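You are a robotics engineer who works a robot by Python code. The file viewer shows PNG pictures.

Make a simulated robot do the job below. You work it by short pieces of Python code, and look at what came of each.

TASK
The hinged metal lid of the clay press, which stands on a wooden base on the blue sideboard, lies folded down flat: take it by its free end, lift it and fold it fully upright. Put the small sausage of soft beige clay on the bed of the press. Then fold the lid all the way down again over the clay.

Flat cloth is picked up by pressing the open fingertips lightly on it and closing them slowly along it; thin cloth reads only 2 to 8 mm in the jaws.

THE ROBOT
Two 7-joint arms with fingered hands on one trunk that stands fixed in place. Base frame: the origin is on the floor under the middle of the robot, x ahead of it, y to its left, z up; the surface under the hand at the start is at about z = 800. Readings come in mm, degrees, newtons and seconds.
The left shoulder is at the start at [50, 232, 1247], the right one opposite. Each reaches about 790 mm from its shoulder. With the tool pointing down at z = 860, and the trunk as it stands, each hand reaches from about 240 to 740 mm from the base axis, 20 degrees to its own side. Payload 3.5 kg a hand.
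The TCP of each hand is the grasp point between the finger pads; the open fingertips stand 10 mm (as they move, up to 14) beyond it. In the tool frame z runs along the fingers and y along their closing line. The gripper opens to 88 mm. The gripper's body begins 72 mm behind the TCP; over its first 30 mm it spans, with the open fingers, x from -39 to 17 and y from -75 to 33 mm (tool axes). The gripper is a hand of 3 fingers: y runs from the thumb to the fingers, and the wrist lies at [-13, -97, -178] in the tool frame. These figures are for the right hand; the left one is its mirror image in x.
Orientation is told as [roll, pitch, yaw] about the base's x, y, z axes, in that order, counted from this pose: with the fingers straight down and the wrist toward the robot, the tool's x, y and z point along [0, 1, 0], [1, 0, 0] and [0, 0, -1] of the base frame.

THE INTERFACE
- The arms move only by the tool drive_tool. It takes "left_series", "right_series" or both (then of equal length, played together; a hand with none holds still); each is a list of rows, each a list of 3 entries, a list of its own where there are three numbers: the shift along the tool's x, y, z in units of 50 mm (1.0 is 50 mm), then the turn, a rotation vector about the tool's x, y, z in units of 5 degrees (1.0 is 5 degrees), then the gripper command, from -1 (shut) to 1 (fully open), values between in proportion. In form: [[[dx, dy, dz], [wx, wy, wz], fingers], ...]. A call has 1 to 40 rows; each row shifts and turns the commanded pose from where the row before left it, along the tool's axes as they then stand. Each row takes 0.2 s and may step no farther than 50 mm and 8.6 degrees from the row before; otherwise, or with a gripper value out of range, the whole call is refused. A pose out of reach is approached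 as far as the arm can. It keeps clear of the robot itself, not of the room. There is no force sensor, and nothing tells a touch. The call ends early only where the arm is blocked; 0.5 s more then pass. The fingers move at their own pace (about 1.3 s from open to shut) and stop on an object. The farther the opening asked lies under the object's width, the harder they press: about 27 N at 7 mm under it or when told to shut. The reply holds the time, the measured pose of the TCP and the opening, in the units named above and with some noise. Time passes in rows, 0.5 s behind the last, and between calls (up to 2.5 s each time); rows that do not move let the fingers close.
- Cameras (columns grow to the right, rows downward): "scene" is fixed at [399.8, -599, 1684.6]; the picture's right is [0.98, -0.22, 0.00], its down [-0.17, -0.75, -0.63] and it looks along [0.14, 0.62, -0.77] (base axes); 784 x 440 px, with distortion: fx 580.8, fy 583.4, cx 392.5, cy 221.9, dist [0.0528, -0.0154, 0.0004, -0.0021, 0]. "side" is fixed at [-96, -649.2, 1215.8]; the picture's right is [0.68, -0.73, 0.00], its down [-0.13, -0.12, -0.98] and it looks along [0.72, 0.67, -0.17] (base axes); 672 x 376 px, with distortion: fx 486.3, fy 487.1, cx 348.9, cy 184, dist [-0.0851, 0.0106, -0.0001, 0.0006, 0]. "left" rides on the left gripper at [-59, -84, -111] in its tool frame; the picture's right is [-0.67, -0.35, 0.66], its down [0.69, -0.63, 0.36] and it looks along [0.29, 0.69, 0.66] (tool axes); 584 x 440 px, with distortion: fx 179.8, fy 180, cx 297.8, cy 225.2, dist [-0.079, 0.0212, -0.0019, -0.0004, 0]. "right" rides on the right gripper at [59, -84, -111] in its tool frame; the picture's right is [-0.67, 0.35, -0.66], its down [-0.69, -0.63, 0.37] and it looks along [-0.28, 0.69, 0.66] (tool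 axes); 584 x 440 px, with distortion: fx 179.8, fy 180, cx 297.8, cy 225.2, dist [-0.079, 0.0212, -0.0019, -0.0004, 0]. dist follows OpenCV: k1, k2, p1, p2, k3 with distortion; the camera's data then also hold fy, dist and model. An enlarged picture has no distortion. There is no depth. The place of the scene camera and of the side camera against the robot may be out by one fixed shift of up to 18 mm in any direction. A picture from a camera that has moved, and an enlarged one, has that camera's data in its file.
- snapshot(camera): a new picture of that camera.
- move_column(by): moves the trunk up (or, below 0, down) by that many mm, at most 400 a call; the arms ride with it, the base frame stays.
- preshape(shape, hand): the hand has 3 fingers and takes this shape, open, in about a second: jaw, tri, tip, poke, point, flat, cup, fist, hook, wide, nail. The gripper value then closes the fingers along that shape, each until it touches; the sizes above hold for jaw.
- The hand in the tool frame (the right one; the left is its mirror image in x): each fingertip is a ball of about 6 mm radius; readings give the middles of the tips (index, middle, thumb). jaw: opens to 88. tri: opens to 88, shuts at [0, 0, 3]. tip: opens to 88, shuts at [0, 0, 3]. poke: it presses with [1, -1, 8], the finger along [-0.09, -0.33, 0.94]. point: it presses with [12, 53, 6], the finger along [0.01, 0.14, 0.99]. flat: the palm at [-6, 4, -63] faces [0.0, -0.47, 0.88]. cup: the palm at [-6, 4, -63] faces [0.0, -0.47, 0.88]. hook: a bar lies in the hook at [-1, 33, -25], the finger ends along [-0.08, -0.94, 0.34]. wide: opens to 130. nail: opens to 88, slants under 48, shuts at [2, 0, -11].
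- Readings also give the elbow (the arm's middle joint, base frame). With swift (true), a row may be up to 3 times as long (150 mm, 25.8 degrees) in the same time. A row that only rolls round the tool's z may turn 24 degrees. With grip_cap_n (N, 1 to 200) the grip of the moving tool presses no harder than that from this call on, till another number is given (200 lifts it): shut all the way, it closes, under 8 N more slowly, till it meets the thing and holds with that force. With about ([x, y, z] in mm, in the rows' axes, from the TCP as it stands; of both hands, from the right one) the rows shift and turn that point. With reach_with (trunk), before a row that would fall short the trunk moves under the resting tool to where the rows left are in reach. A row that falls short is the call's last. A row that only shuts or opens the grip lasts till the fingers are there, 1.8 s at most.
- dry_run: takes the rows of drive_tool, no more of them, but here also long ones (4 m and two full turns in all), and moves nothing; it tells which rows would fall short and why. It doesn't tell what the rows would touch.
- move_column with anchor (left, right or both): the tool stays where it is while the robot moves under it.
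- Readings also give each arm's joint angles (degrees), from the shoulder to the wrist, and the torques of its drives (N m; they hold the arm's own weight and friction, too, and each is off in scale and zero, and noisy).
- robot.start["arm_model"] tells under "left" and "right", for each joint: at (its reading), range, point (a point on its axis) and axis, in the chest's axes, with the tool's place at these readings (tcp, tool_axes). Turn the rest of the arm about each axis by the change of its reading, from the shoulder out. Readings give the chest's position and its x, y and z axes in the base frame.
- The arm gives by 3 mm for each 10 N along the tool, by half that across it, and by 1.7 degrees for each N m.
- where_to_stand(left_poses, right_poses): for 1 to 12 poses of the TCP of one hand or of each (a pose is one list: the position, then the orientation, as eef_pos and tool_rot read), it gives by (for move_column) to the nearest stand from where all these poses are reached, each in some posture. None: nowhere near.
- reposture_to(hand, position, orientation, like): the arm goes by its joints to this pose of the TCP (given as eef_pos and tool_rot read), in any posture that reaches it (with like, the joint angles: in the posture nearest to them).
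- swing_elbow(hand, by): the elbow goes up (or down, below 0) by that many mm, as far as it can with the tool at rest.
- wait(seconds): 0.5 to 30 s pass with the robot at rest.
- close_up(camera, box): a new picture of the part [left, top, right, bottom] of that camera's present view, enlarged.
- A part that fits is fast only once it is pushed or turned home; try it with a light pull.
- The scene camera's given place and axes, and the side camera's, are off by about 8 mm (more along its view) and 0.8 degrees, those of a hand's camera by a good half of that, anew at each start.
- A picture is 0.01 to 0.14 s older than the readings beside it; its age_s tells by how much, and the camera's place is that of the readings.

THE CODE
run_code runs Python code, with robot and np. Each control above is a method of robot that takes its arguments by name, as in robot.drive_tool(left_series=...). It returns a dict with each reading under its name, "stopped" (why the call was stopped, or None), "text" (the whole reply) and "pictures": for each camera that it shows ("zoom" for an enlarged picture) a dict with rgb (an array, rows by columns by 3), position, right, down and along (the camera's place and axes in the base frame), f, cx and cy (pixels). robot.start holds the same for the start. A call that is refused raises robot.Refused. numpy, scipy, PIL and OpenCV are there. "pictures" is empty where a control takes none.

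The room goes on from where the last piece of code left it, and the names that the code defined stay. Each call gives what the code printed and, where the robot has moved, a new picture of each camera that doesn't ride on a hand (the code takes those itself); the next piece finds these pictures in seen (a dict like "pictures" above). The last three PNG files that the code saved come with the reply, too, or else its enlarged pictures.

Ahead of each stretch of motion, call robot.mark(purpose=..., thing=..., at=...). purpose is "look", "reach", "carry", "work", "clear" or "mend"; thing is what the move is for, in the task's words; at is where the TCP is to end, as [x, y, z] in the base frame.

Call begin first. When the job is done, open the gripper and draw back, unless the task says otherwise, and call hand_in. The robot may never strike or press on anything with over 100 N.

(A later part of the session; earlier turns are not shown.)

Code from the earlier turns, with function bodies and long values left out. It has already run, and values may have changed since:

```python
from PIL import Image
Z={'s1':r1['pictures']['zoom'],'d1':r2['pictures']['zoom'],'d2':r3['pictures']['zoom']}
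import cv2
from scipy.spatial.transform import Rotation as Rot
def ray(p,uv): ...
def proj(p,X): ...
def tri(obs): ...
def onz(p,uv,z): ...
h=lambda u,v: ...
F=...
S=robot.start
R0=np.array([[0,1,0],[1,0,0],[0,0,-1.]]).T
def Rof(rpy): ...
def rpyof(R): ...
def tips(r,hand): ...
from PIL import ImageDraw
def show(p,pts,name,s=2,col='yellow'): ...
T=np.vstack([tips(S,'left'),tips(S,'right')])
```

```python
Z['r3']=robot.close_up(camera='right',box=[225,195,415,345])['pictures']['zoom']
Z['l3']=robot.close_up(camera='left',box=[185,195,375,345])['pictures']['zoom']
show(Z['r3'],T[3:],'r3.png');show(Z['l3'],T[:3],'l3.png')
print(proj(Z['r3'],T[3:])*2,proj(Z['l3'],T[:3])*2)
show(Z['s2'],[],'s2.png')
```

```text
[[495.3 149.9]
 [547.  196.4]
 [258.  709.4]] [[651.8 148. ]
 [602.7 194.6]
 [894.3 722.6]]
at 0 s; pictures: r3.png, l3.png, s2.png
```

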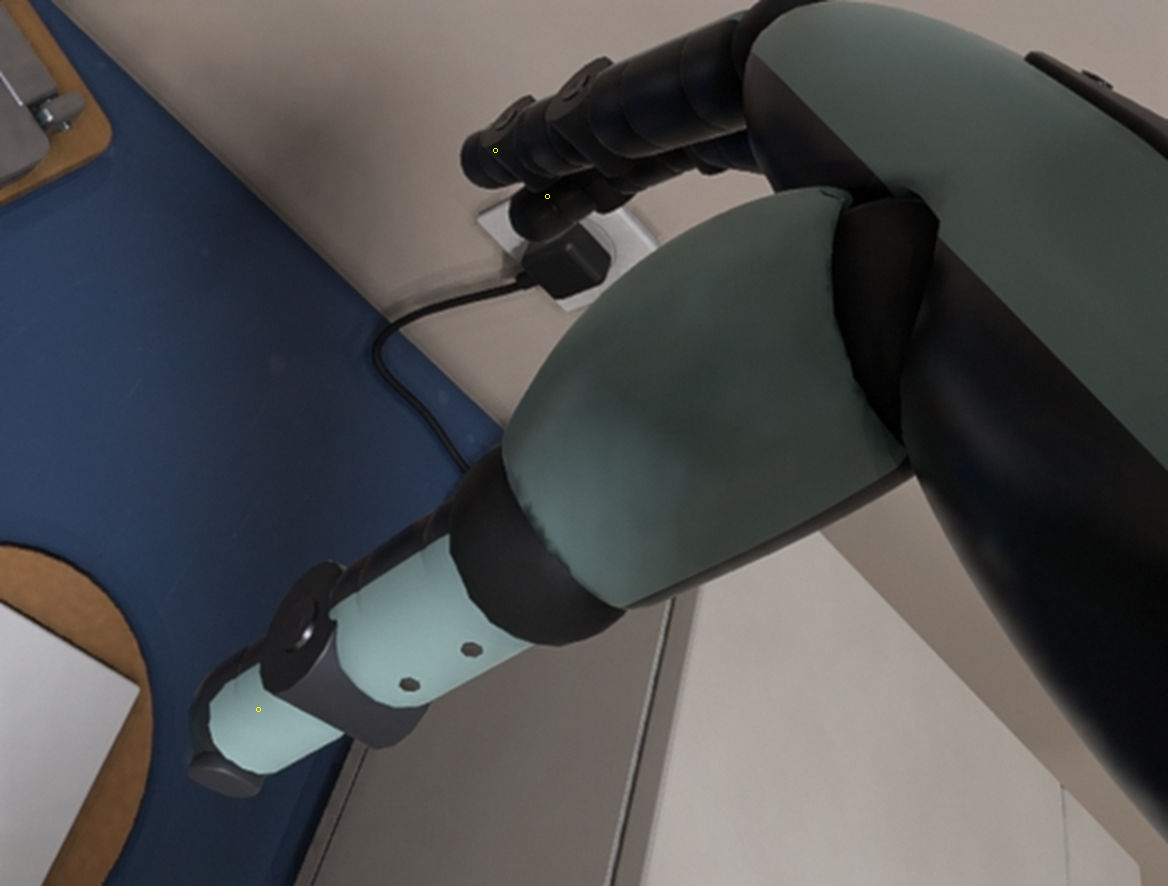

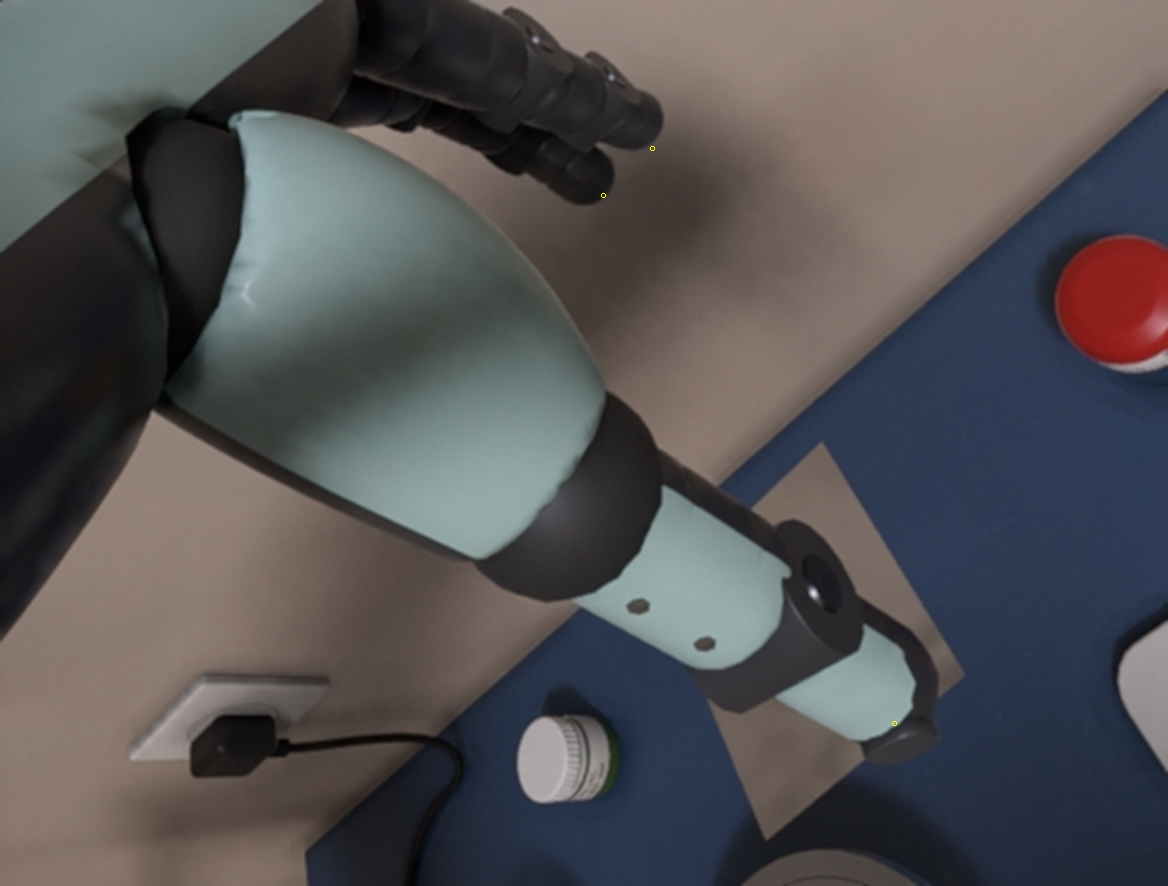

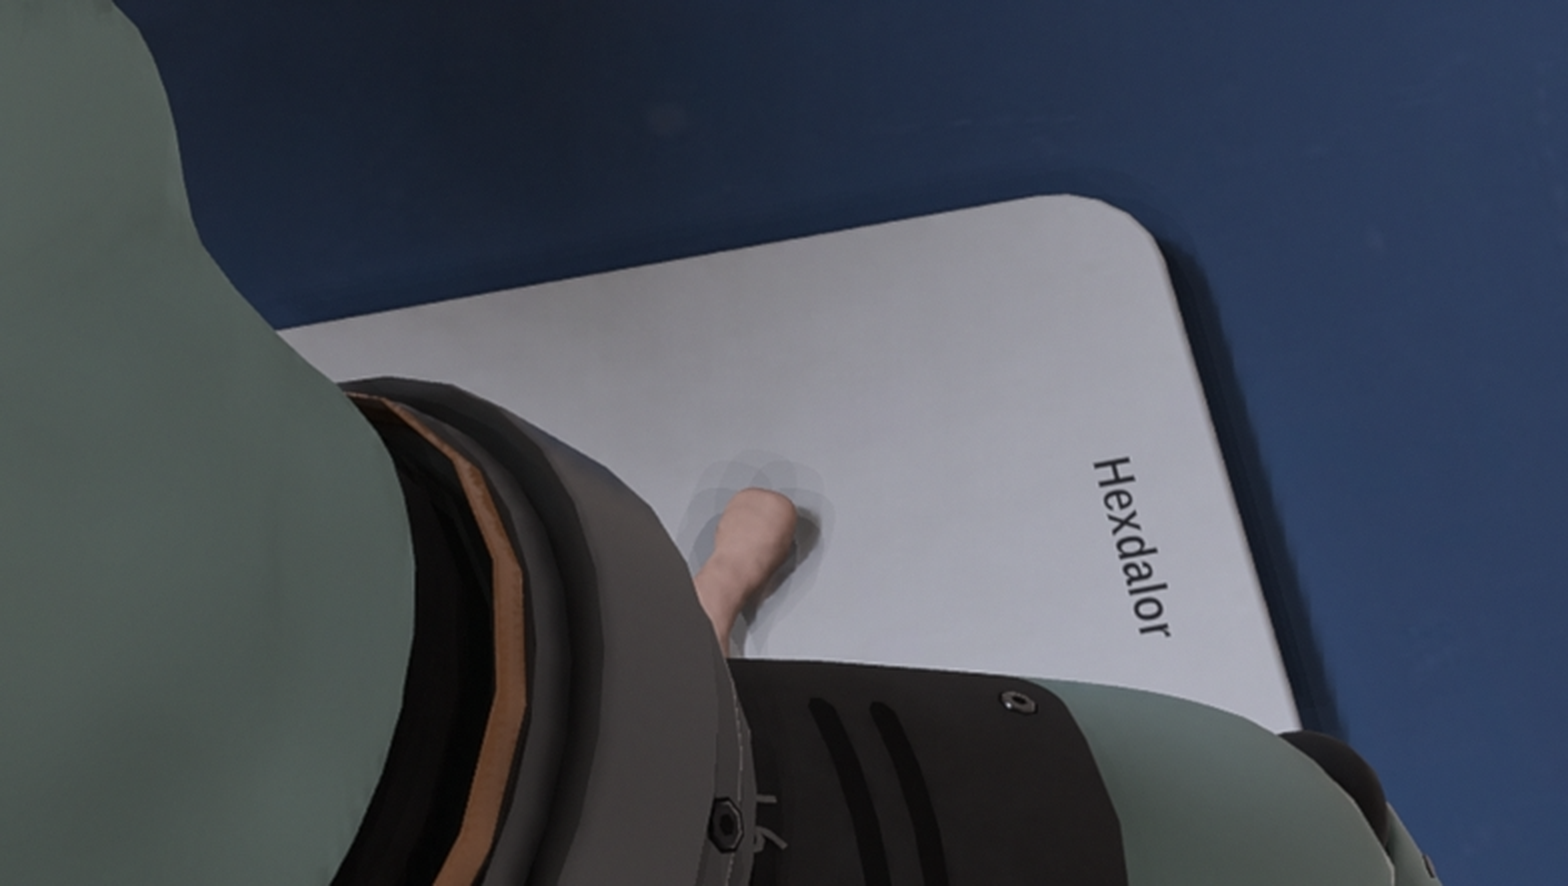

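```python
from scipy.optimize import least_squares
Z['scene0']=S['pictures']['scene'];Z['side0']=S['pictures']['side']
def camof(n):
    if n.startswith('scene') : return 0
    if n.startswith('side') : return 1
    return {'s':0,'d':1,'l':2,'r':3}[n[0]]
CP=np.zeros((4,6))
def corr(p,c):
    q=dict(p);M=np.array([p['right'],p['down'],p['along']]).T
    U,_,Vt=np.linalg.svd(M);M=U@Vt
    M2=M@Rot.from_rotvec(np.radians(c[3:])).as_matrix()
    q['position']=np.array(p['position'])+M@c[:3];q['right'],q['down'],q['along']=M2.T
    return q
def C(n): return corr(Z[n],CP[camof(n)])
KN=[('s3',h(1215,470),T[4]),('s3',h(168,598),T[5]),('s3',h(1170,338),T[3]),
('s4',h(1115,505),T[0]),('s4',h(387,586),T[2]),
('d4',h(340,402),T[0]),('d4',h(311,405),T[1]),('d4',h(112,401),T[2]),('d4',h(1117,454),T[3]),('d4',h(1176,462),T[4]),('d4',h(916,461),T[5]),
('r3',h(489,159),T[3]),('r3',h(540,212),T[4]),('r3',h(241,729),T[5]),
('l3',h(633,120),T[0]),('l3',h(584,175),T[1]),('l3',h(886,698),T[2])]
F.update({
'H':[('s2',h(1112,466)),('d2',(447,105)),('r2',(294,152)),('l2',h(224,203))],
'rr':[('s2',h(1156,632)),('d2',(497,125)),('r2',(373,212)),('l2',h(293,160))],
'Tb':[('d2',(251,272)),('l2',h(845,611))],
'disp1':[('d2',(109,223)),('l2',h(622,770))],
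'disp2':[('d2',(155,204)),('l2',h(552,676))],
'disp3':[('d2',(238,248)),('l2',h(724,600))],
'disp4':[('d2',(191,268)),('l2',h(808,696))],
'claytip':[('d2',(375,169)),('r2',(146,281)),('l2',h(453,341))],
'clayfat':[('s2',h(760,525)),('d2',(348,134)),('r2',(96,203)),('l2',h(338,347))],
'spot1':[('s1',(467,70)),('r1',h(337,78)),('l1',h(73,656))],
'spot2':[('s2',h(665,119)),('l2',h(128,470))],
'spot3':[('r1',h(653,154)),('l1',h(105,447))],
'pap1':[('scene0',(466,185)),('side0',(331,264)),('right0',h(228,188)),('l3',h(823,441))],
'pap2':[('scene0',(398.5,199.5)),('d2',(356,41)),('right0',h(73,200)),('l3',h(965,675))],
'pap3':[('scene0',(379,151.5)),('l3',h(767,840))],
'pap4':[('scene0',(443,139.5)),('right0',h(80,62))],
'pinL':[('l1',h(141,265)),('r1',h(856,170))],
})
def BA(verbose=True):
    global CP,P
    names=list(F)
    X0=np.array([tri([(C(n),uv) for n,uv in F[k]])[0] for k in names])
    def ang(n,uv,X,cp):
        q=corr(Z[n],cp[camof(n)]);o,d=ray(q,uv);w=X-o
        e=w-d*(w@d);return e
    def res(x,det=False):
        cp=x[:24].reshape(4,6);X=x[24:].reshape(-1,3);r=[];out=[]
        for n,uv,K in KN:
            e=ang(n,uv,K,cp);r+=list(e/1.0);out.append(('tip',n,np.linalg.norm(e)))
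        for k,Xk in zip(names,X):
            for n,uv in F[k]:
                e=ang(n,uv,Xk,cp);r+=list(e/(1.5 if (n.endswith('0') or k.startswith('clay') or k in('ribend','hbeg')) else .7));out.append((k,n,np.linalg.norm(e)))
        for i in range(4):
            r+=list(cp[i,:3]/(10 if i<2 else 3))+list(cp[i,3:]/(.6 if i<2 else .4))
        return out if det else np.array(r)
    s=least_squares(res,np.r_[CP.ravel(),X0.ravel()],loss='soft_l1')
    CP=s.x[:24].reshape(4,6);P=dict(zip(names,s.x[24:].reshape(-1,3)))
    print(np.round(CP,2).tolist())
    print([(a,b,round(float(c),1)) for a,b,c in res(s.x,True) if c>1.0])
    if verbose:
        for k in P: print(k,P[k])
BA()
```

```text
[[-10.81, 6.8, -1.14, 0.95, -0.36, 0.18], [-11.19, 4.59, -9.28, 0.13, -0.23, 0.08], [2.19, 2.31, 1.75, -0.68, 0.19, 0.04], [2.47, -0.99, -1.68, 0.54, -0.31, -0.22]]
[('tip', 's3', 1.3), ('tip', 's4', 1.7), ('tip', 'r3', 1.2), ('tip', 'l3', 1.3), ('ribend', 's1', 1.6), ('ribend', 'd1', 2.1), ('ribend', 'r1', 1.2), ('claytip', 'r2', 1.0), ('clayfat', 'r2', 1.7), ('spot1', 's1', 61.9), ('spot1', 'r1', 34.6), ('spot1', 'l1', 6.1), ('pap1', 'scene0', 1.3), ('pap1', 'side0', 2.6), ('pap2', 'right0', 1.7)]
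hend [ 444.4 -153.2  882.3]
pinR [ 658.1 -271.5  845.9]
hbeg [ 513.9 -174.   872.4]
ribend [ 655.9 -214.3  856.1]
H [516.7  49.3 818.9]
rr [516.3  12.3 819.1]
Tb [341.5 -24.7 821.4]
disp1 [328.5  60.2 819.3]
disp2 [352.   59.8 820. ]
disp3 [352.6  -0.  819.4]
disp4 [329.    0.4 819. ]
claytip [438.3  10.9 822.8]
clayfat [452.2  47.1 823.9]
spot1 [626.4 -28.1 715.3]
spot2 [453.5 165.6 799.9]
spot3 [ 658.1 -105.6  798.4]
pap1 [718.7 191.5 801.9]
pap2 [569.8 183.1 802.1]
pap3 [560.2 331.4 803.5]
pap4 [708.1 336.4 804.6]
pinL [ 690.  -166.7  845.8]
at 0 s; pictures: none, as the robot has not moved
```

```python
del F['spot1'];BA()
hp=(P['pinL']+P['pinR'])/2; ax=P['pinL']-P['pinR'];print(hp,ax,np.linalg.norm(ax),np.degrees(np.arctan2(-ax[0],ax[1])))
d=P['ribend']-P['hend'];print(np.degrees(np.arctan2(d[1],d[0])))
# wall line
for uv in [(620,0),(784,385)]: print('wall s',onz(C('s1'),uv,800))
for uv in [h(737,0),h(1168,410)]: print('wall r',onz(C('r1'),uv,800))
for uv in [h(350,0),h(0,310)]: print('wall l',onz(C('l1'),uv,800))
print('edge',[onz(C('scene0'),uv,800) for uv in [(246,61),(260,180),(287,438)]])
print('timer',tri([(C('scene0'),(462,246)),(C('side0'),(371,267)),(C('left0'),h(747,495)),(C('right0'),h(299,289))]))
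print('bracket',tri([(C('d4'),h(678,112)),(C('left0'),h(384,195)),(C('right0'),h(885,332))]))
show(C('d3'),[P['pinR'],P['pinL']],'d3.png');show(C('d1'),[P[k] for k in ('hend','hbeg','pinR','pinL')],'d1.png');show(C('s1'),[P[k] for k in ('hend','hbeg','pinR','pinL')],'s1.png')
```

```text
[[-11.25, 5.68, -2.77, 0.86, -0.33, 0.15], [-11.83, 4.52, -10.55, 0.1, -0.2, 0.08], [1.82, 2.1, 2.41, -0.74, 0.28, 0.05], [2.57, -0.67, -1.21, 0.58, -0.36, -0.23]]
[('tip', 's3', 1.3), ('tip', 's3', 1.0), ('tip', 's4', 1.3), ('tip', 'r3', 1.0), ('tip', 'l3', 1.0), ('ribend', 's1', 1.3), ('ribend', 'd1', 2.1), ('ribend', 'r1', 1.3), ('claytip', 'r2', 1.1), ('clayfat', 'r2', 1.5), ('pap1', 'side0', 2.4), ('pap2', 'right0', 1.4)]
hend [ 444.4 -153.2  881.6]
pinR [ 658.7 -271.6  844.9]
hbeg [ 514.  -174.   871.6]
ribend [ 656.4 -214.3  855.1]
H [516.7  49.5 818.1]
rr [516.4  12.5 818.3]
Tb [341.1 -24.5 820.7]
disp1 [328.2  60.4 818.6]
disp2 [351.7  60.  819.3]
disp3 [352.3   0.2 818.7]
disp4 [328.7   0.6 818.3]
claytip [438.2  11.1 822.1]
clayfat [452.2  47.3 823.1]
spot2 [453.5 166.3 798.2]
spot3 [ 657.8 -105.5  798.4]
pap1 [718.6 191.7 801.2]
pap2 [569.8 183.3 801.4]
pap3 [560.4 332.8 801.2]
pap4 [708.8 338.1 802.8]
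pinL [ 689.8 -166.5  845.6]
[ 674.2 -219.   845.2] [ 31.2 105.1   0.7] 109.61129564385743 -16.532676000463084
-16.07953219812713
wall s [750.4 -82.6 800. ]
wall s [ 746.5 -304.1  800. ]
wall r [747.  -64.9 800. ]
wall r [ 747.  -339.2  800. ]
wall l [ 748.4 -320.9  800. ]
wall l [ 747.  -124.2  800. ]
edge [array([295.7, 741.8, 800. ]), array([297.5, 304.3, 800. ]), array([ 298.1, -250.6,  800. ])]
timer (array([643.8,  -2.6, 858.1]), array([0.8, 0.9, 0.5, 1.8]))
bracket (array([ 347.9, -193.9, 1303. ]), array([ 88.7, 136.8,  77.1]))
at 0 s; pictures: d3.png, d1.png, s1.png
```

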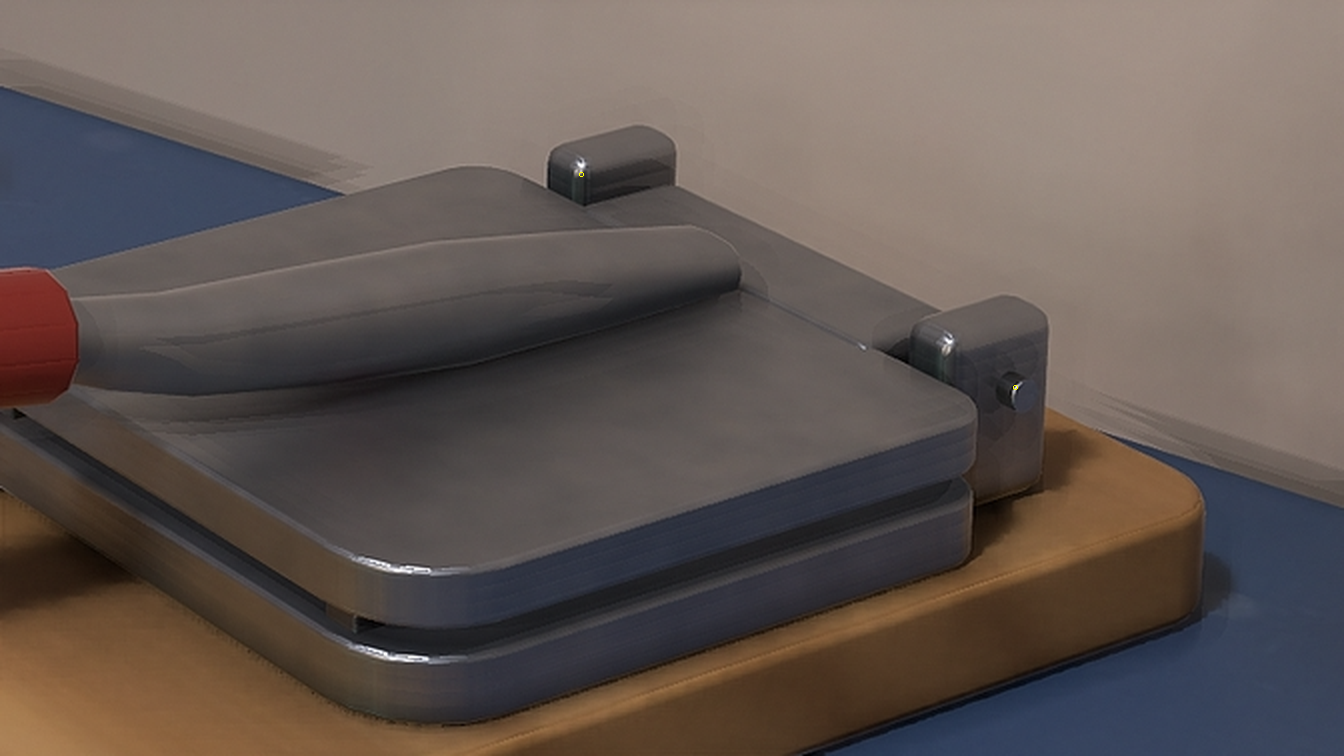

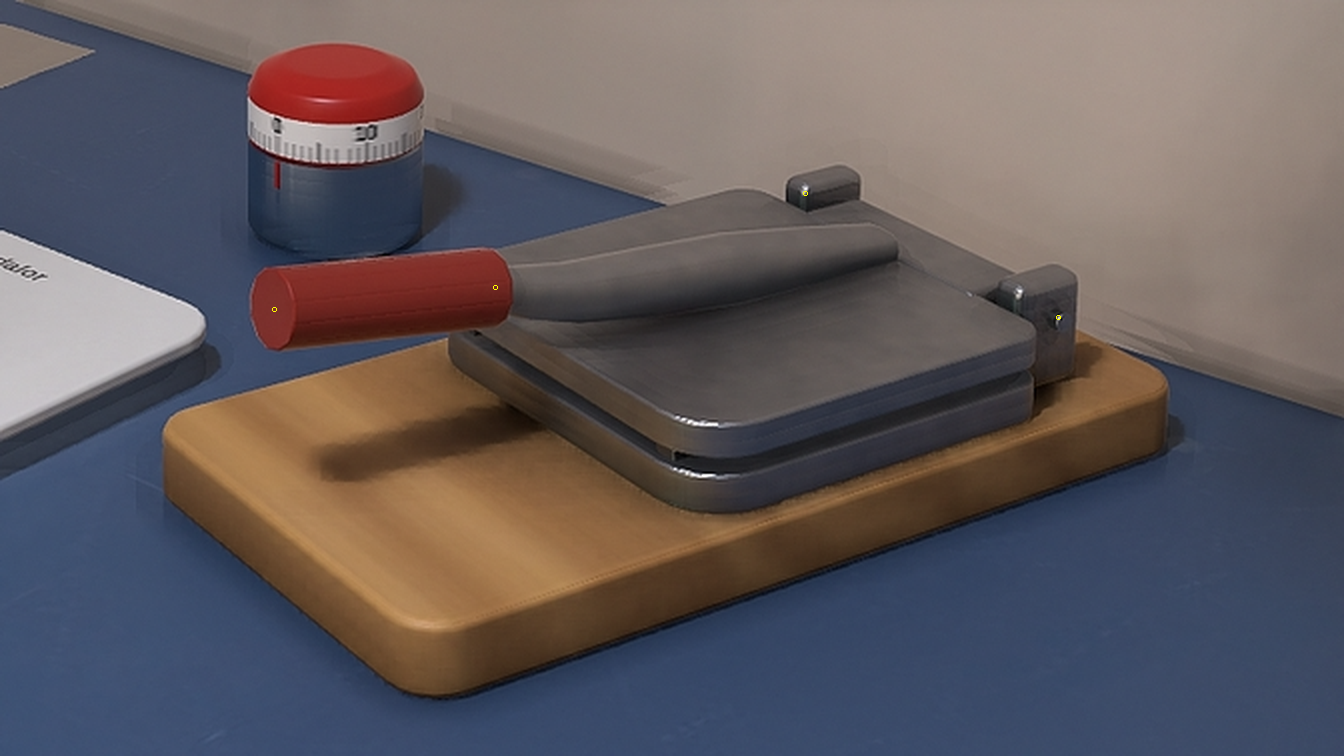

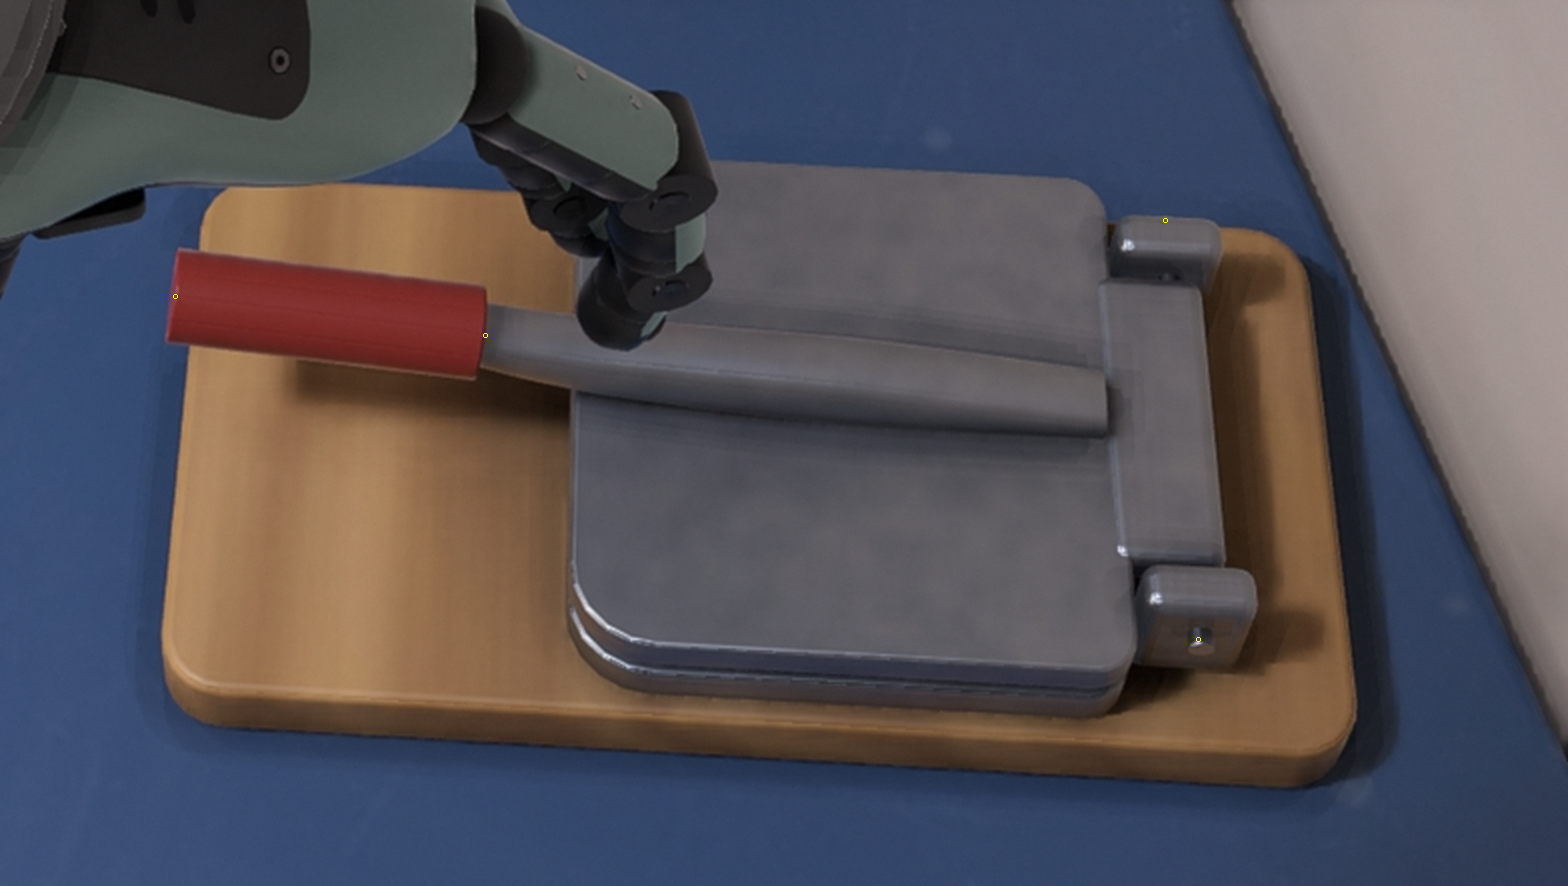

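```python
yawp=np.radians(-16.2)
fw=np.array([np.cos(yawp),np.sin(yawp),0]);aa=np.array([-fw[1],fw[0],0]);up=np.array([0,0,1.])
H0=np.array([674.2,-219.3,845.2])
def loc(X): return np.array([(X-H0)@-fw,(X-H0)@aa,(X-H0)@up])
for k in('hend','hbeg','ribend','pinL','pinR'): print(k,loc(P[k]))
def lidpt(r,hh,th,a=0):
    t=np.radians(th);return H0+(-fw)*(r*np.cos(t)-hh*np.sin(t))+up*(r*np.sin(t)+hh*np.cos(t))+aa*a
def Rh(pitch):
    p=np.radians(pitch);z=fw*np.cos(p)-up*np.sin(p);return np.array([np.cross(aa,z),aa,z]).T
PIN=np.array([-1,0,3.])
RG,HG=217.,33.4
def hpose(th,pitch,r=None,hh=None):
    R=Rh(pitch);return lidpt(RG if r is None else r,HG if hh is None else hh,th)-R@PIN,R
def pl(p,R): return [float(v) for v in p]+[float(v) for v in rpyof(R)]
rp=[pl(*hpose(th,45)) for th in(0,30,60,92)]
print(np.array(rp))
bed=lidpt(75,0,0)
lp=[[447,33,828,0,0,-30],[447,33,900,0,0,-30],[bed[0],bed[1],843,0,0,-45],[bed[0],bed[1],890,0,0,-45]]
print(robot.where_to_stand(right_poses=rp)['text'])
print(robot.where_to_stand(left_poses=lp)['text'])
print(robot.where_to_stand(left_poses=lp,right_poses=rp)['text'])
def rows_from(p,R,poses,grips):
    out=[]
    for (q,Q),g in zip(poses,grips):
        out.append([list(map(float,R.T@(q-p)/50)),list(map(float,np.degrees(Rot.from_matrix(R.T@Q).as_rotvec())/5)),float(g)])
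        p,R=q,Q
    return out
CMD={hd:(np.array(S[hd+'_eef_pos'],float),Rof(S[hd+'_tool_rot'])) for hd in('left','right')}
g0=hpose(0,45);pre=(g0[0]-g0[1][:,2]*60,g0[1])
ps=[pre,g0]+[hpose(th,45) for th in range(10,100,10)]
print(robot.dry_run(right_series=rows_from(*CMD['right'],ps,[0]*len(ps)))['text'])
ps=[(np.array(x[:3],float),Rof(x[3:])) for x in (lp[1],lp[0],lp[1],lp[3],lp[2])]
print(robot.dry_run(left_series=rows_from(*CMD['left'],ps,[0]*len(ps)))['text'])
```

```text
hend [239.1  -0.6  36.4]
hbeg [166.4  -1.2  26.4]
ribend [18.5 -0.2  9.9]
pinL [-0.3 55.1  0.4]
pinR [  0.3 -54.5  -0.3]
[[ 463.1 -158.   880.   -45.     0.    73.8]
 [ 507.1 -170.7  984.   -45.     0.    73.8]
 [ 595.1 -196.3 1051.2  -45.     0.    73.8]
 [ 710.8 -229.9 1062.3  -45.     0.    73.8]]
by: -100.0
by: -200.0
by: None
right hand would fall short: row 1, 2, 3, 4, 5, 6, 7, 8, 9, 10, 11 (row 1: joint 1, 2 at its end (1 is at the shoulder); short by 91.0 mm and 23.0 degrees; another posture of the arm reaches the last pose; with reach_with the robot looks for a place from which the rows are in reach)
right fingertips at the last pose, as now bent (base frame): [[713.0, -179.0, 1061.0], [724.0, -181.0, 1070.0], [689.0, -275.0, 1065.0]]
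left hand would fall short: row 4, 5 (row 4: the arm is stretched; short by 37.0 mm and 2.0 degrees; the last pose is in reach with the trunk moved by -200.0 mm; with reach_with the robot looks for a place from which the rows are in reach)
left fingertips at the last pose, as now bent (base frame): [[631.0, -236.0, 842.0], [642.0, -227.0, 841.0], [565.0, -163.0, 843.0]]
at 0 s; pictures: scene, side
```

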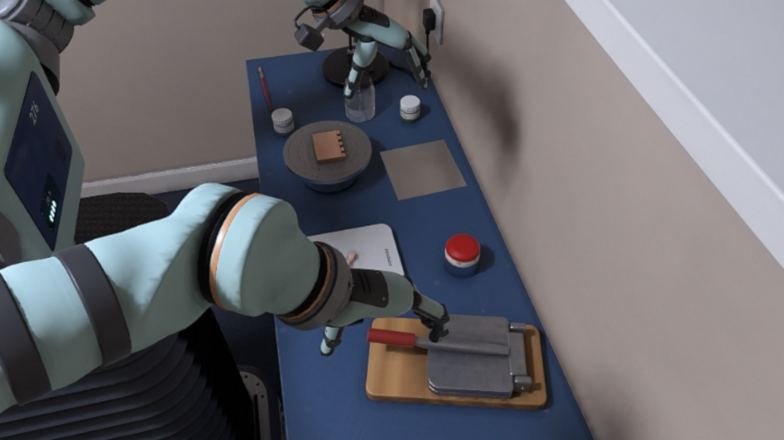

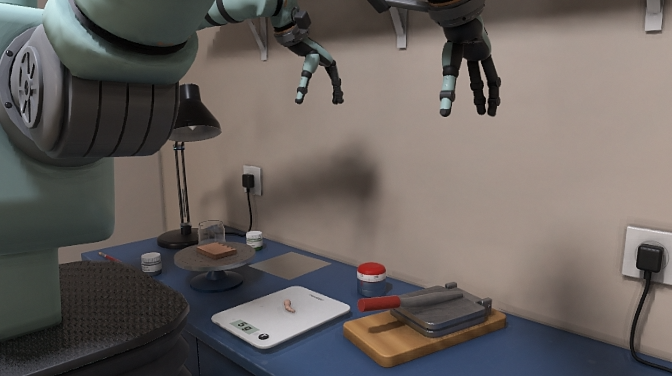

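```python
AM=S['arm_model']
def fk(hand,q,full=False):
    m=AM[hand];R=np.eye(3);t=np.zeros(3);pts=[];axs=[]
    for i in range(7):
        a=np.array(m['axis'][i]);a=a/np.linalg.norm(a);p=np.array(m['point'][i])
        pts.append(R@p+t);axs.append(R@a)
        Ri=Rot.from_rotvec(a*np.radians(q[i]-m['at'][i])).as_matrix()
        t=t+R@(p-Ri@p);R=R@Ri
    pos=R@np.array(m['tcp'])+t;RR=R@np.array(m['tool_axes']).T
    return (pos,RR,np.array(pts),np.array(axs)) if full else (pos,RR)
CH=(np.array(S['chest position']),np.array(S['chest axes']).T)
def fkw(hand,q,ch=None):
    c,Rc=ch or CH;p,R,pts,axs=fk(hand,q,True);return Rc@p+c,Rc@R,pts@Rc.T+c,axs@Rc.T
for hd in('left','right'):
    p,R,pts,_=fkw(hd,S[hd+'_joint angles']);print(p,rpyof(R),pts[3],S[hd+'_elbow']);print(pts)
def ik(hand,p,R,q0,ch=None,it=60,marg=3):
    rg=np.array(AM[hand]['range']);lo=rg[:,0]+marg;hi=rg[:,1]-marg;q=np.clip(np.array(q0,float),lo,hi)
    for k in range(it):
        pp,RR,pts,axs=fkw(hand,q,ch)
        e=np.r_[(p-pp)/200,Rot.from_matrix(R@RR.T).as_rotvec()]
        if np.linalg.norm(e)<1e-3:break
        J=np.vstack([np.cross(axs,pp-pts).T/200,axs.T]);act=np.ones(7,bool)
        for _ in range(3):
            Ja=J*act;dq=np.degrees(Ja.T@np.linalg.solve(Ja@Ja.T+1e-3*np.eye(6),e))
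            bad=((q<=lo+1e-6)&(dq<0))|((q>=hi-1e-6)&(dq>0))
            if not bad.any():break
            act&=~bad
        dq*=min(1,15/max(1e-9,abs(dq).max()));q=np.clip(q+dq,lo,hi)
    return q,np.linalg.norm(e)
rng=np.random.default_rng(0)
def sols(hand,p,R,n=40,ch=None):
    rg=np.array(AM[hand]['range']);out=[]
    for i in range(n):
        q,e=ik(hand,p,R,rng.uniform(rg[:,0],rg[:,1]),ch)
        if e<2e-3: out.append(q)
    return out
for th in(0,92):
    print('th',th)
    for q in sorted(sols('right',*hpose(th,45)),key=lambda q:q[2]): print(q,fkw('right',q)[2][3])
```

```text
[ 512.2   13.  1213.7] [-0. -0.  0.] [ 322.8  296.  1361. ] [325.8, 298.3, 1362.6]
[[  29.6  172.2 1223.1]
 [  49.9  231.7 1247.5]
 [ 129.3  259.3 1280.7]
 [ 322.8  296.  1361. ]
 [ 369.9  214.3 1378.1]
 [ 415.1   25.7 1391.4]
 [ 448.2   25.7 1347.6]]
[ 429.3 -337.3 1203.4] [-0.1 -0.   0.2] [  71.  -460.1 1427.7] [69.3, -460.0, 1428.5]
[[  29.8 -173.8 1223. ]
 [  29.9 -241.2 1223. ]
 [  33.7 -308.  1283.7]
 [  71.  -460.1 1427.7]
 [ 164.  -436.8 1425.3]
 [ 332.3 -350.2 1381.2]
 [ 365.4 -350.1 1337.3]]
th 0
[  90.5   50.6 -131.6  117.3   -7.9  -57.1   89.8] [ 315.7 -381.1 1251.5]
[  86.3   53.6 -125.9  117.5   -7.   -54.9   82.9] [ 305.9 -398.1 1238.3]
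[  59.3   61.4  -91.9  118.1  159.3   47.1 -158.4] [ 245.6 -454.9 1158.2]
[ 38.6  58.2 -66.3 117.8  16.2 -46.3  18.9] [ 196.2 -463.7 1093.1]
[  2.5  -3.4  -1.3 116.   45.2 -77.5 -67.2] [  52.1 -222.3  921.9]
[  2.8 -13.2   5.5 116.   45.  -82.4 -75.7] [  53.3 -174.7  928.8]
[  3.6 -18.6   9.6 116.1  44.5 -84.9 -80.4] [  56.5 -149.2  936. ]
[  3.9 -20.   10.7 116.1  44.4 -85.6 -81.7] [  57.7 -142.5  938.3]
[  3.9 -20.   10.7 116.1  44.4 -85.6 -81.7] [  57.7 -142.5  938.3]
th 92
[ 111.4   42.9 -144.    64.5 -119.8  -19.4 -152. ] [ 324.5 -319.6 1340.7]
[ 111.4   42.9 -144.    64.6 -119.8  -19.4 -152.1] [ 324.5 -319.7 1340.8]
[ 108.3   46.4 -135.2   64.7   31.9   15.5   32. ] [ 321.7 -337.  1330.9]
[ 107.4   47.2 -132.9   64.7   26.    14.7   36.6] [ 321.  -341.1 1328.1]
[ 105.6   48.6 -128.4   64.9 -160.3  -13.6 -126.1] [ 319.6 -348.9 1322. ]
[ 105.6   48.7 -128.3   64.8 -160.8  -13.6 -125.8] [ 319.6 -349.1 1321.8]
[ 101.8   51.  -119.7   65.   -14.6   13.4   68.6] [ 317.  -362.1 1309.3]
[ 90.8  54.2 -96.9  65.3 124.9 -21.  -68.2] [ 311.1 -386.4 1271.2]
[ 88.6  54.4 -92.5  65.3 -71.7  23.1 103.4] [ 310.1 -389.5 1263.2]
[  72.9   51.   -60.7   65.  -103.2   40.1  104.9] [ 304.5 -396.2 1200.7]
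[  71.4   50.3  -57.5   64.9 -105.9   42.   104.1] [ 304.1 -395.2 1194. ]
[  66.2   46.4  -44.8   64.7 -116.3   49.5  100.4] [ 302.9 -387.8 1167.6]
[ 65.9  46.1 -44.   64.7  89.3 -50.  -53.7] [ 302.9 -387.1 1165.9]
[ 61.   39.6 -28.7  64.4  81.9 -59.6 -54.6] [ 302.5 -369.4 1134.8]
[  59.6   36.6  -22.8   64.3 -135.3   63.3   90.3] [ 302.7 -360.  1123.7]
[ 59.4  36.3 -22.2  64.2  78.7 -63.7 -55.5] [ 302.8 -359.  1122.7]
[ 57.3  27.8  -7.1  64.1  70.7 -73.  -58.5] [ 304.2 -328.2 1099.1]
[  57.2   27.1   -5.9   64.1 -151.    73.7   80.1] [ 304.4 -325.5 1097.6]
[  57.1   21.4    3.5   64.1 -160.2   79.    73.6] [ 306.  -302.3 1088. ]
[ 62.6   4.3  34.2  64.5  45.2 -91.3 -74.1] [ 314.1 -223.1 1088.9]
[ 66.8  -0.8  46.3  64.8 161.   93.5  43.8] [ 317.7 -196.1 1101.2]
[ 66.8  -0.8  46.3  64.7 161.   93.4  43.8] [ 317.7 -196.1 1101.3]
[ 66.8  -0.9  46.4  64.7 160.9  93.5  43.7] [ 317.8 -195.8 1101.4]
[ 66.9  -0.9  46.5  64.7 160.8  93.5  43.7] [ 317.8 -195.7 1101.5]
[ 75.7  -6.7  66.7  65.1 146.5  94.   32.2] [ 323.7 -160.7 1132.1]
[ 76.   -6.9  67.4  65.1 146.   93.9  31.8] [ 323.9 -159.6 1133.5]
[ 76.8  -7.2  69.1  65.2 145.   93.8  30.9] [ 324.3 -157.3 1136.4]
at 0 s; pictures: none, as the robot has not moved
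```

```python
for pitch in(35,45,55):
    print(pitch,[robot.where_to_stand(right_poses=[pl(*hpose(th,pitch))])['text'] for th in(0,20,45,70,92)])
for yaw in(-30,-45,-60):
  for pit in(0,-10,-20):
    print('left bed',yaw,pit,robot.where_to_stand(left_poses=[[bed[0],bed[1],843,0,pit,yaw]])['text'])
for yaw in(-30,-15,0,15):
    print('right clay',yaw,robot.where_to_stand(right_poses=[[447,33,828,0,0,yaw]])['text'],'bed',robot.where_to_stand(right_poses=[[bed[0],bed[1],843,0,0,yaw]])['text'],'left clay',robot.where_to_stand(left_poses=[[447,33,828,0,0,yaw]])['text'])
```

```text
35 ['by: 0.0', 'by: 0.0', 'by: 0.0', 'by: 0.0', 'by: -200.0']
45 ['by: 0.0', 'by: 0.0', 'by: 0.0', 'by: 0.0', 'by: -200.0']
55 ['by: 0.0', 'by: 0.0', 'by: 0.0', 'by: -100.0', 'by: -200.0']
left bed -30 0 by: -300.0
left bed -30 -10 by: -300.0
left bed -30 -20 by: -300.0
left bed -45 0 by: -300.0
left bed -45 -10 by: -300.0
left bed -45 -20 by: -300.0
left bed -60 0 by: -300.0
left bed -60 -10 by: -300.0
left bed -60 -20 by: -300.0
right clay -30 by: -100.0 bed by: -100.0 left clay by: 0.0
right clay -15 by: -100.0 bed by: -100.0 left clay by: 0.0
right clay 0 by: 0.0 bed by: -100.0 left clay by: 0.0
right clay 15 by: 0.0 bed by: -100.0 left clay by: 0.0
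at 0 s; pictures: scene, side
```

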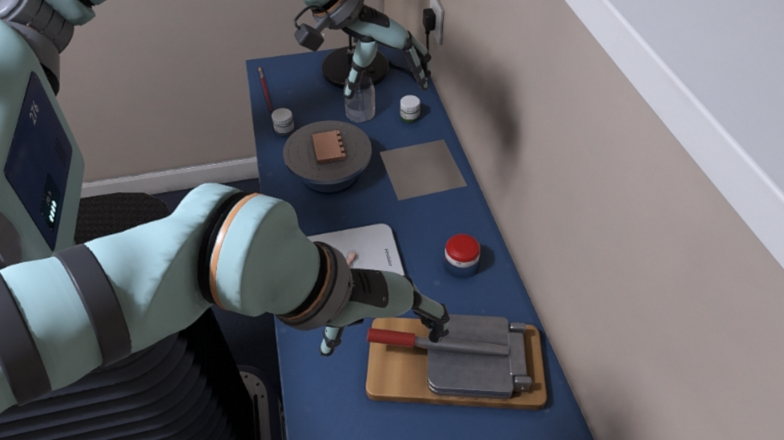

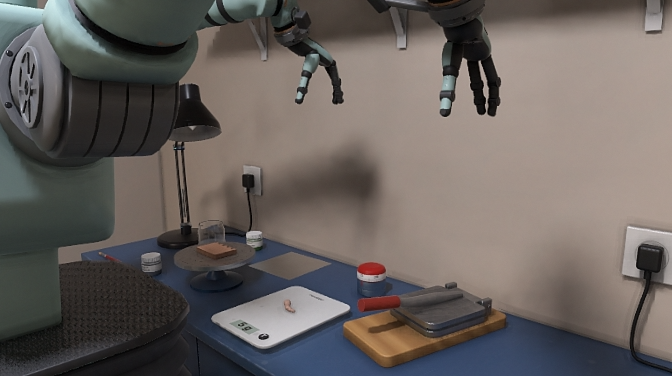

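```python
def interp(A,B,n):
    (p,R),(q,Q)=A,B;rv=Rot.from_matrix(R.T@Q).as_rotvec()
    return [(p+(q-p)*s,R@Rot.from_rotvec(rv*s).as_matrix()) for s in np.arange(1,n+1)/n]
def follow(q,poses,hand='right',pr=1):
    for i,(p,R) in enumerate(poses):
        q,e=ik(hand,p,R,q)
        if i%pr==pr-1 or e>2e-3: print(i,p,q,round(e,3),fkw(hand,q)[2][3])
    return q
q0=np.array(S['right_joint angles'])
for q4 in(2,10,20,30,40,50,65,90):
    q=q0.copy();q[3]=q4;pts=fk('right',q,True)[2];print(q4,np.linalg.norm(pts[5]-pts[1]).round())
pre=(g0[0]-g0[1][:,2]*50+up*15,g0[1])
cands=[]
for seed in ([38,58,-66,118,16,-46,19],[20,50,-40,118,30,-50,-10],[60,61,-92,118,5,-47,45]):
    q,e=ik('right',*pre,seed);cands.append(q);print(q,e,fkw('right',q)[2][3])
q=follow(cands[0],[g0]+[hpose(th,45) for th in range(10,100,10)])
print('to clay');A=hpose(90,45);A2=(A[0]-A[1][:,2]*60,A[1]);Bc=(np.array([447,33,890.]),Rof([0,0,-18]))
q=follow(q,interp(A,A2,2)+interp(A2,Bc,14)+[(np.array([447,33,828.]),Bc[1])],pr=2)
print('to bed');Bd=(np.array([bed[0],bed[1],885]),Rof([0,0,0]))
q=follow(q,[Bc]+interp(Bc,Bd,6)+[(np.array([bed[0],bed[1],843]),Bd[1])],pr=2)
print('to handle');q=follow(q,[Bd]+interp(Bd,A2,12)+[A],pr=2)
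print('joint move')
for s in np.linspace(0,1,9):
    qq=q0+(cands[0]-q0)*s;p,R,pts,_=fkw('right',qq);print(p,rpyof(R),pts[3],pts[5])
```

```text
2 588.0
10 590.0
20 588.0
30 582.0
40 571.0
50 556.0
65 526.0
90 456.0
[ 39.7  62.  -64.1 130.9  23.2 -58.1  22.3] 0.0003138446341552872 [ 193.5 -475.3 1111.1]
[ 19.8  48.6 -39.8 130.   34.2 -63.9  -3.6] 0.000825833516007076 [ 135.4 -447.6 1026.2]
[ 62.8  65.9 -91.2 131.2  12.8 -57.1  46.1] 0.00020619040492128555 [ 241.4 -465.6 1184. ]
0 [ 463.1 -158.   880. ] [ 38.4  58.1 -66.  117.8  16.4 -46.4  18.6] 0.0 [ 195.6 -463.6 1092.2]
1 [ 471.8 -160.5  917.2] [ 43.3  61.5 -65.6 121.3  23.7 -48.6  18.2] 0.0 [ 206.3 -470.3 1118.5]
2 [ 486.6 -164.8  952.2] [ 49.   64.5 -65.4 122.3  31.3 -48.8  16.7] 0.0 [ 216.9 -474.2 1146.4]
3 [ 507.1 -170.7  984. ] [ 55.2  67.  -65.9 120.9  39.  -47.2  13.6] 0.0 [ 226.4 -475.2 1173.5]
4 [ 532.5 -178.1 1011.7] [ 61.4  68.4 -67.3 117.1  46.7 -44.2   8.6] 0.0 [ 235.3 -473.1 1197.9]
5 [ 562.1 -186.7 1034.3] [ 67.4  68.7 -69.6 111.1  54.8 -40.4   1.4] 0.0 [ 244.9 -467.4 1218. ]
6 [ 595.1 -196.3 1051.2] [ 73.   67.6 -72.8 103.3  63.8 -36.2  -8. ] 0.0 [ 256.3 -457.9 1233.6]
7 [ 630.4 -206.6 1062. ] [ 77.7  65.2 -76.4  93.7  74.6 -32.1 -20.1] 0.0 [ 270.  -444.2 1244.4]
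8 [ 666.9 -217.2 1066.1] [ 80.7  61.1 -78.9  82.2  88.6 -29.4 -35.9] 0.001 [ 285.9 -425.9 1247.1]
9 [ 703.6 -227.8 1063.6] [ 80.4  55.1 -76.7  68.3 103.5 -31.  -53.8] 0.0 [ 303.2 -402.3 1234.9]
to clay
1 [ 662.8 -216.  1106. ] [ 86.7  63.6 -81.7  84.1  93.7 -31.8 -35.4] 0.0 [ 281.8 -427.7 1275.1]
3 [ 632.  -180.4 1075.2] [ 84.8  61.7 -82.   94.9  63.2 -39.6  12.6] 0.0 [ 287.1 -422.9 1263.8]
5 [ 601.2 -144.9 1044.3] [ 79.9  56.4 -77.8 101.5  52.9 -57.2  43.3] 0.0 [ 299.2 -408.3 1234.6]
7 [ 570.3 -109.3 1013.5] [ 76.5  49.  -76.2 104.6  51.5 -74.9  67.4] 0.0 [ 313.4 -382.2 1205.4]
9 [539.5 -73.7 982.6] [ 73.6  40.5 -75.4 104.7  54.1 -91.1  88.9] 0.0 [ 324.3 -348.2 1174.5]
11 [508.7 -38.1 951.7] [  70.4   31.5  -74.5  102.2   58.4 -105.   108.8] 0.0 [ 327.9 -310.  1141.8]
13 [477.8  -2.6 920.9] [  66.8   22.5  -73.4   97.8   62.8 -116.   127.3] 0.0 [ 322.5 -270.9 1108.9]
15 [447.  33. 890.] [  62.8   13.9  -72.3   92.    66.  -123.3  144.1] 0.0 [ 308.7 -233.1 1078.6]
to bed
1 [472.9  -5.6 889.2] [  61.9   21.3  -71.2   94.4   62.  -114.4  133.8] 0.0 [ 310.2 -271.9 1085. ]
3 [524.6 -82.7 887.5] [ 61.7  34.4 -70.4  93.9  56.9 -93.9 113.1] 0.0 [ 305.4 -337.  1107.8]
5 [ 576.3 -159.8  885.8] [ 61.7  43.4 -69.4  86.3  56.3 -72.8  90.2] 0.0 [ 295.  -378.6 1128.4]
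7 [ 602.2 -198.4  843. ] [ 59.3  42.2 -70.5  73.7  54.  -57.2  75.6] 0.0 [ 290.1 -376.6 1115. ]
to handle
1 [ 607.2 -199.8  903.4] [ 63.5  47.6 -69.7  81.6  58.2 -61.5  71.2] 0.0 [ 292.5 -394.4 1146.9]
3 [ 617.3 -202.8  940.3] [ 66.7  51.  -70.7  85.1  57.6 -57.8  58.8] 0.0 [ 292.5 -404.6 1168.4]
5 [ 627.4 -205.7  977.1] [ 70.   54.4 -71.9  87.4  58.5 -52.7  44.4] 0.0 [ 291.  -413.8 1190.6]
7 [ 637.6 -208.7 1013.9] [ 73.9  57.7 -73.5  88.4  61.9 -46.5  27.4] 0.0 [ 288.5 -421.3 1213.6]
9 [ 647.7 -211.6 1050.8] [ 78.3  60.5 -75.8  88.   69.3 -39.7   6.7] 0.0 [ 285.5 -426.6 1237.4]
11 [ 657.8 -214.5 1087.6] [ 82.8  62.7 -78.   85.9  83.3 -34.6 -19.8] 0.0 [ 282.6 -429.  1259.2]
13 [ 703.6 -227.8 1063.6] [ 79.7  54.9 -75.3  68.3 102.7 -31.7 -53.5] 0.0 [ 303.  -402.6 1232.1]
joint move
[ 429.3 -337.3 1203.4] [-0.1 -0.   0.2] [  71.  -460.1 1427.7] [ 332.3 -350.2 1381.2]
[ 427.3 -386.6 1164.9] [-5.2 -1.   2.9] [  63.6 -491.1 1390.4] [ 327.3 -388.1 1341.5]
[ 425.4 -413.9 1117.5] [-10.1  -0.7   7.7] [  63.5 -514.9 1348.1] [ 324.7 -408.5 1293.6]
[ 426.3 -417.8 1066.6] [-14.8   0.1  14.6] [  70.9 -530.6 1303.1] [ 324.5 -410.2 1242. ]
[ 430.4 -398.8 1018. ] [-19.3   0.9  23.5] [  85.6 -537.4 1257.6] [ 325.4 -393.5 1191.6]
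[ 436.4 -358.8  976.9] [-24.1   1.3  34.3] [ 106.7 -535.1 1213.8] [ 325.  -360.8 1146.5]
[ 441.2 -300.8  947.2] [-29.7   1.1  46.5] [ 132.9 -523.6 1173.8] [ 320.6 -315.8 1109.8]
[ 440.4 -228.8  931.4] [-36.5   0.5  59.8] [ 162.5 -503.5 1139.2] [ 309.6 -263.2 1082.7]
[ 429.1 -148.1  930.4] [-45.   -0.   73.8] [ 193.5 -475.3 1111.1] [ 289.9 -208.6 1065.1]
at 0 s; pictures: none, as the robot has not moved
```

```python
def rep(r,hand='right'):
    print('t',r['t'],'stopped',r['stopped']);print(' pos',r[hand+'_eef_pos'],'rot',r[hand+'_tool_rot'],'open',r[hand+'_opening'],'tips',r[hand+'_fingertips'])
    print(' q',r[hand+'_joint angles'],'tq',r[hand+'_joint torques'],'elbow',r[hand+'_elbow'],'chest',r['chest position'])
    print(' cmd',CMD[hand][0],rpyof(CMD[hand][1]))
pre=(g0[0]-g0[1][:,2]*45+up*22,g0[1])
qpre,e=ik('right',*pre,[48,63,-75,129,20,-56,30]);print(qpre,e)
robot.mark(purpose='reach',thing='free end (red handle) of the lid of the clay press',at=[float(v) for v in g0[0]])
r=robot.reposture_to(hand='right',position=[float(v) for v in pre[0]],orientation=[float(v) for v in rpyof(pre[1])],like=[float(v) for v in qpre])
CMD['right']=pre;rep(r);RL=r
Z['right1']=robot.snapshot(camera='right')['pictures']['right']
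show(C('right1'),[P['hend'],P['hbeg'],P['pinL'],P['pinR'],g0[0]]+list(tips(r,'right')),'a.png')
```

```text
[ 48.6  64.8 -73.7 130.9  20.2 -56.8  30.7] 4.197335954985054e-06
t 2.8 stopped None
 pos [433.6, -149.8, 933.9] rot [-44.6, -0.2, 73.9] open 87.6 tips [[5.1, 48.8, 2.4], [-9.0, 50.8, 2.7], [-0.2, -49.7, 1.0]]
 q [46.7, 64.7, -71.2, 131.5, 21.6, -57.2, 28.7] tq [9.13, 6.42, 4.85, 2.84, -0.25, 0.04, 0.02] elbow [209.0, -477.4, 1139.1] chest [-6.9, -1.8, 1224.1]
 cmd [ 432.5 -149.1  933.8] [-45.    0.   73.8]
at 3 s; pictures: scene, side, a.png
```

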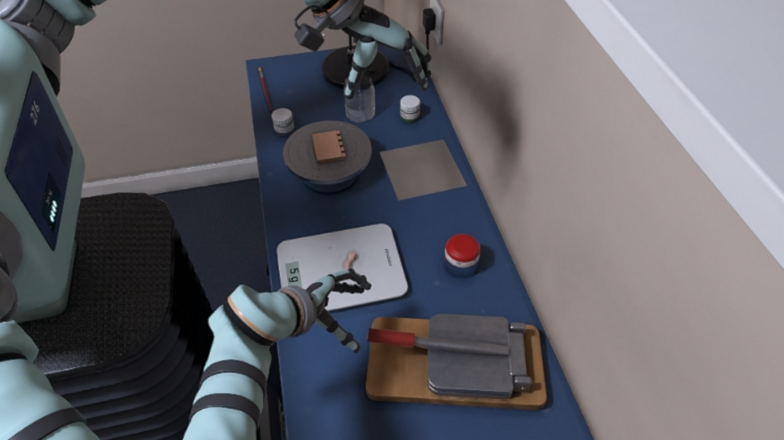

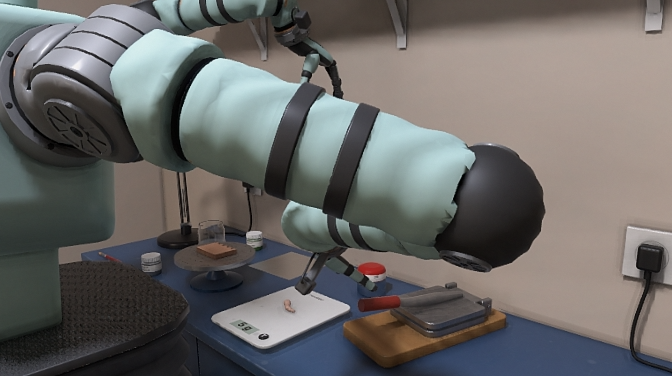

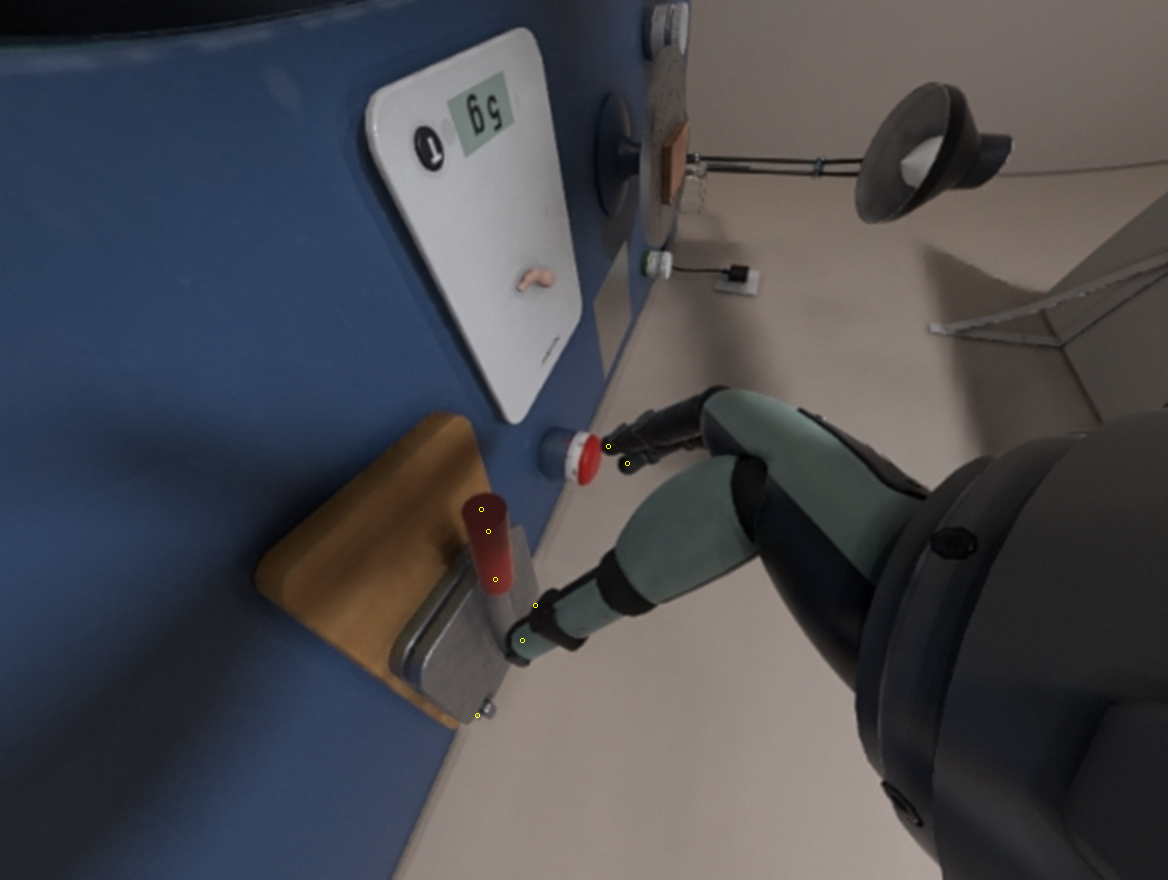

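```python
Z['r4']=robot.close_up(camera='right',box=[185,230,325,375])['pictures']['zoom']
Z['r5']=robot.close_up(camera='right',box=[180,20,320,200])['pictures']['zoom']
Z['s5']=robot.close_up(camera='scene',box=[270,235,470,360])['pictures']['zoom']
T1=tips(r,'right')
show(C('r4'),[P['hend'],P['hbeg'],P['pinL'],P['pinR']],'a.png')
show(C('r5'),[P[k] for k in('Tb','disp1','disp2','disp3','disp4','H','rr','claytip','clayfat')],'b.png')
show(C('s5'),[P[k] for k in('hend','disp1','disp2','disp3','disp4','H','rr','claytip','clayfat')]+list(T1),'c.png')
```

```text
at 3 s; pictures: a.png, b.png, c.png
```

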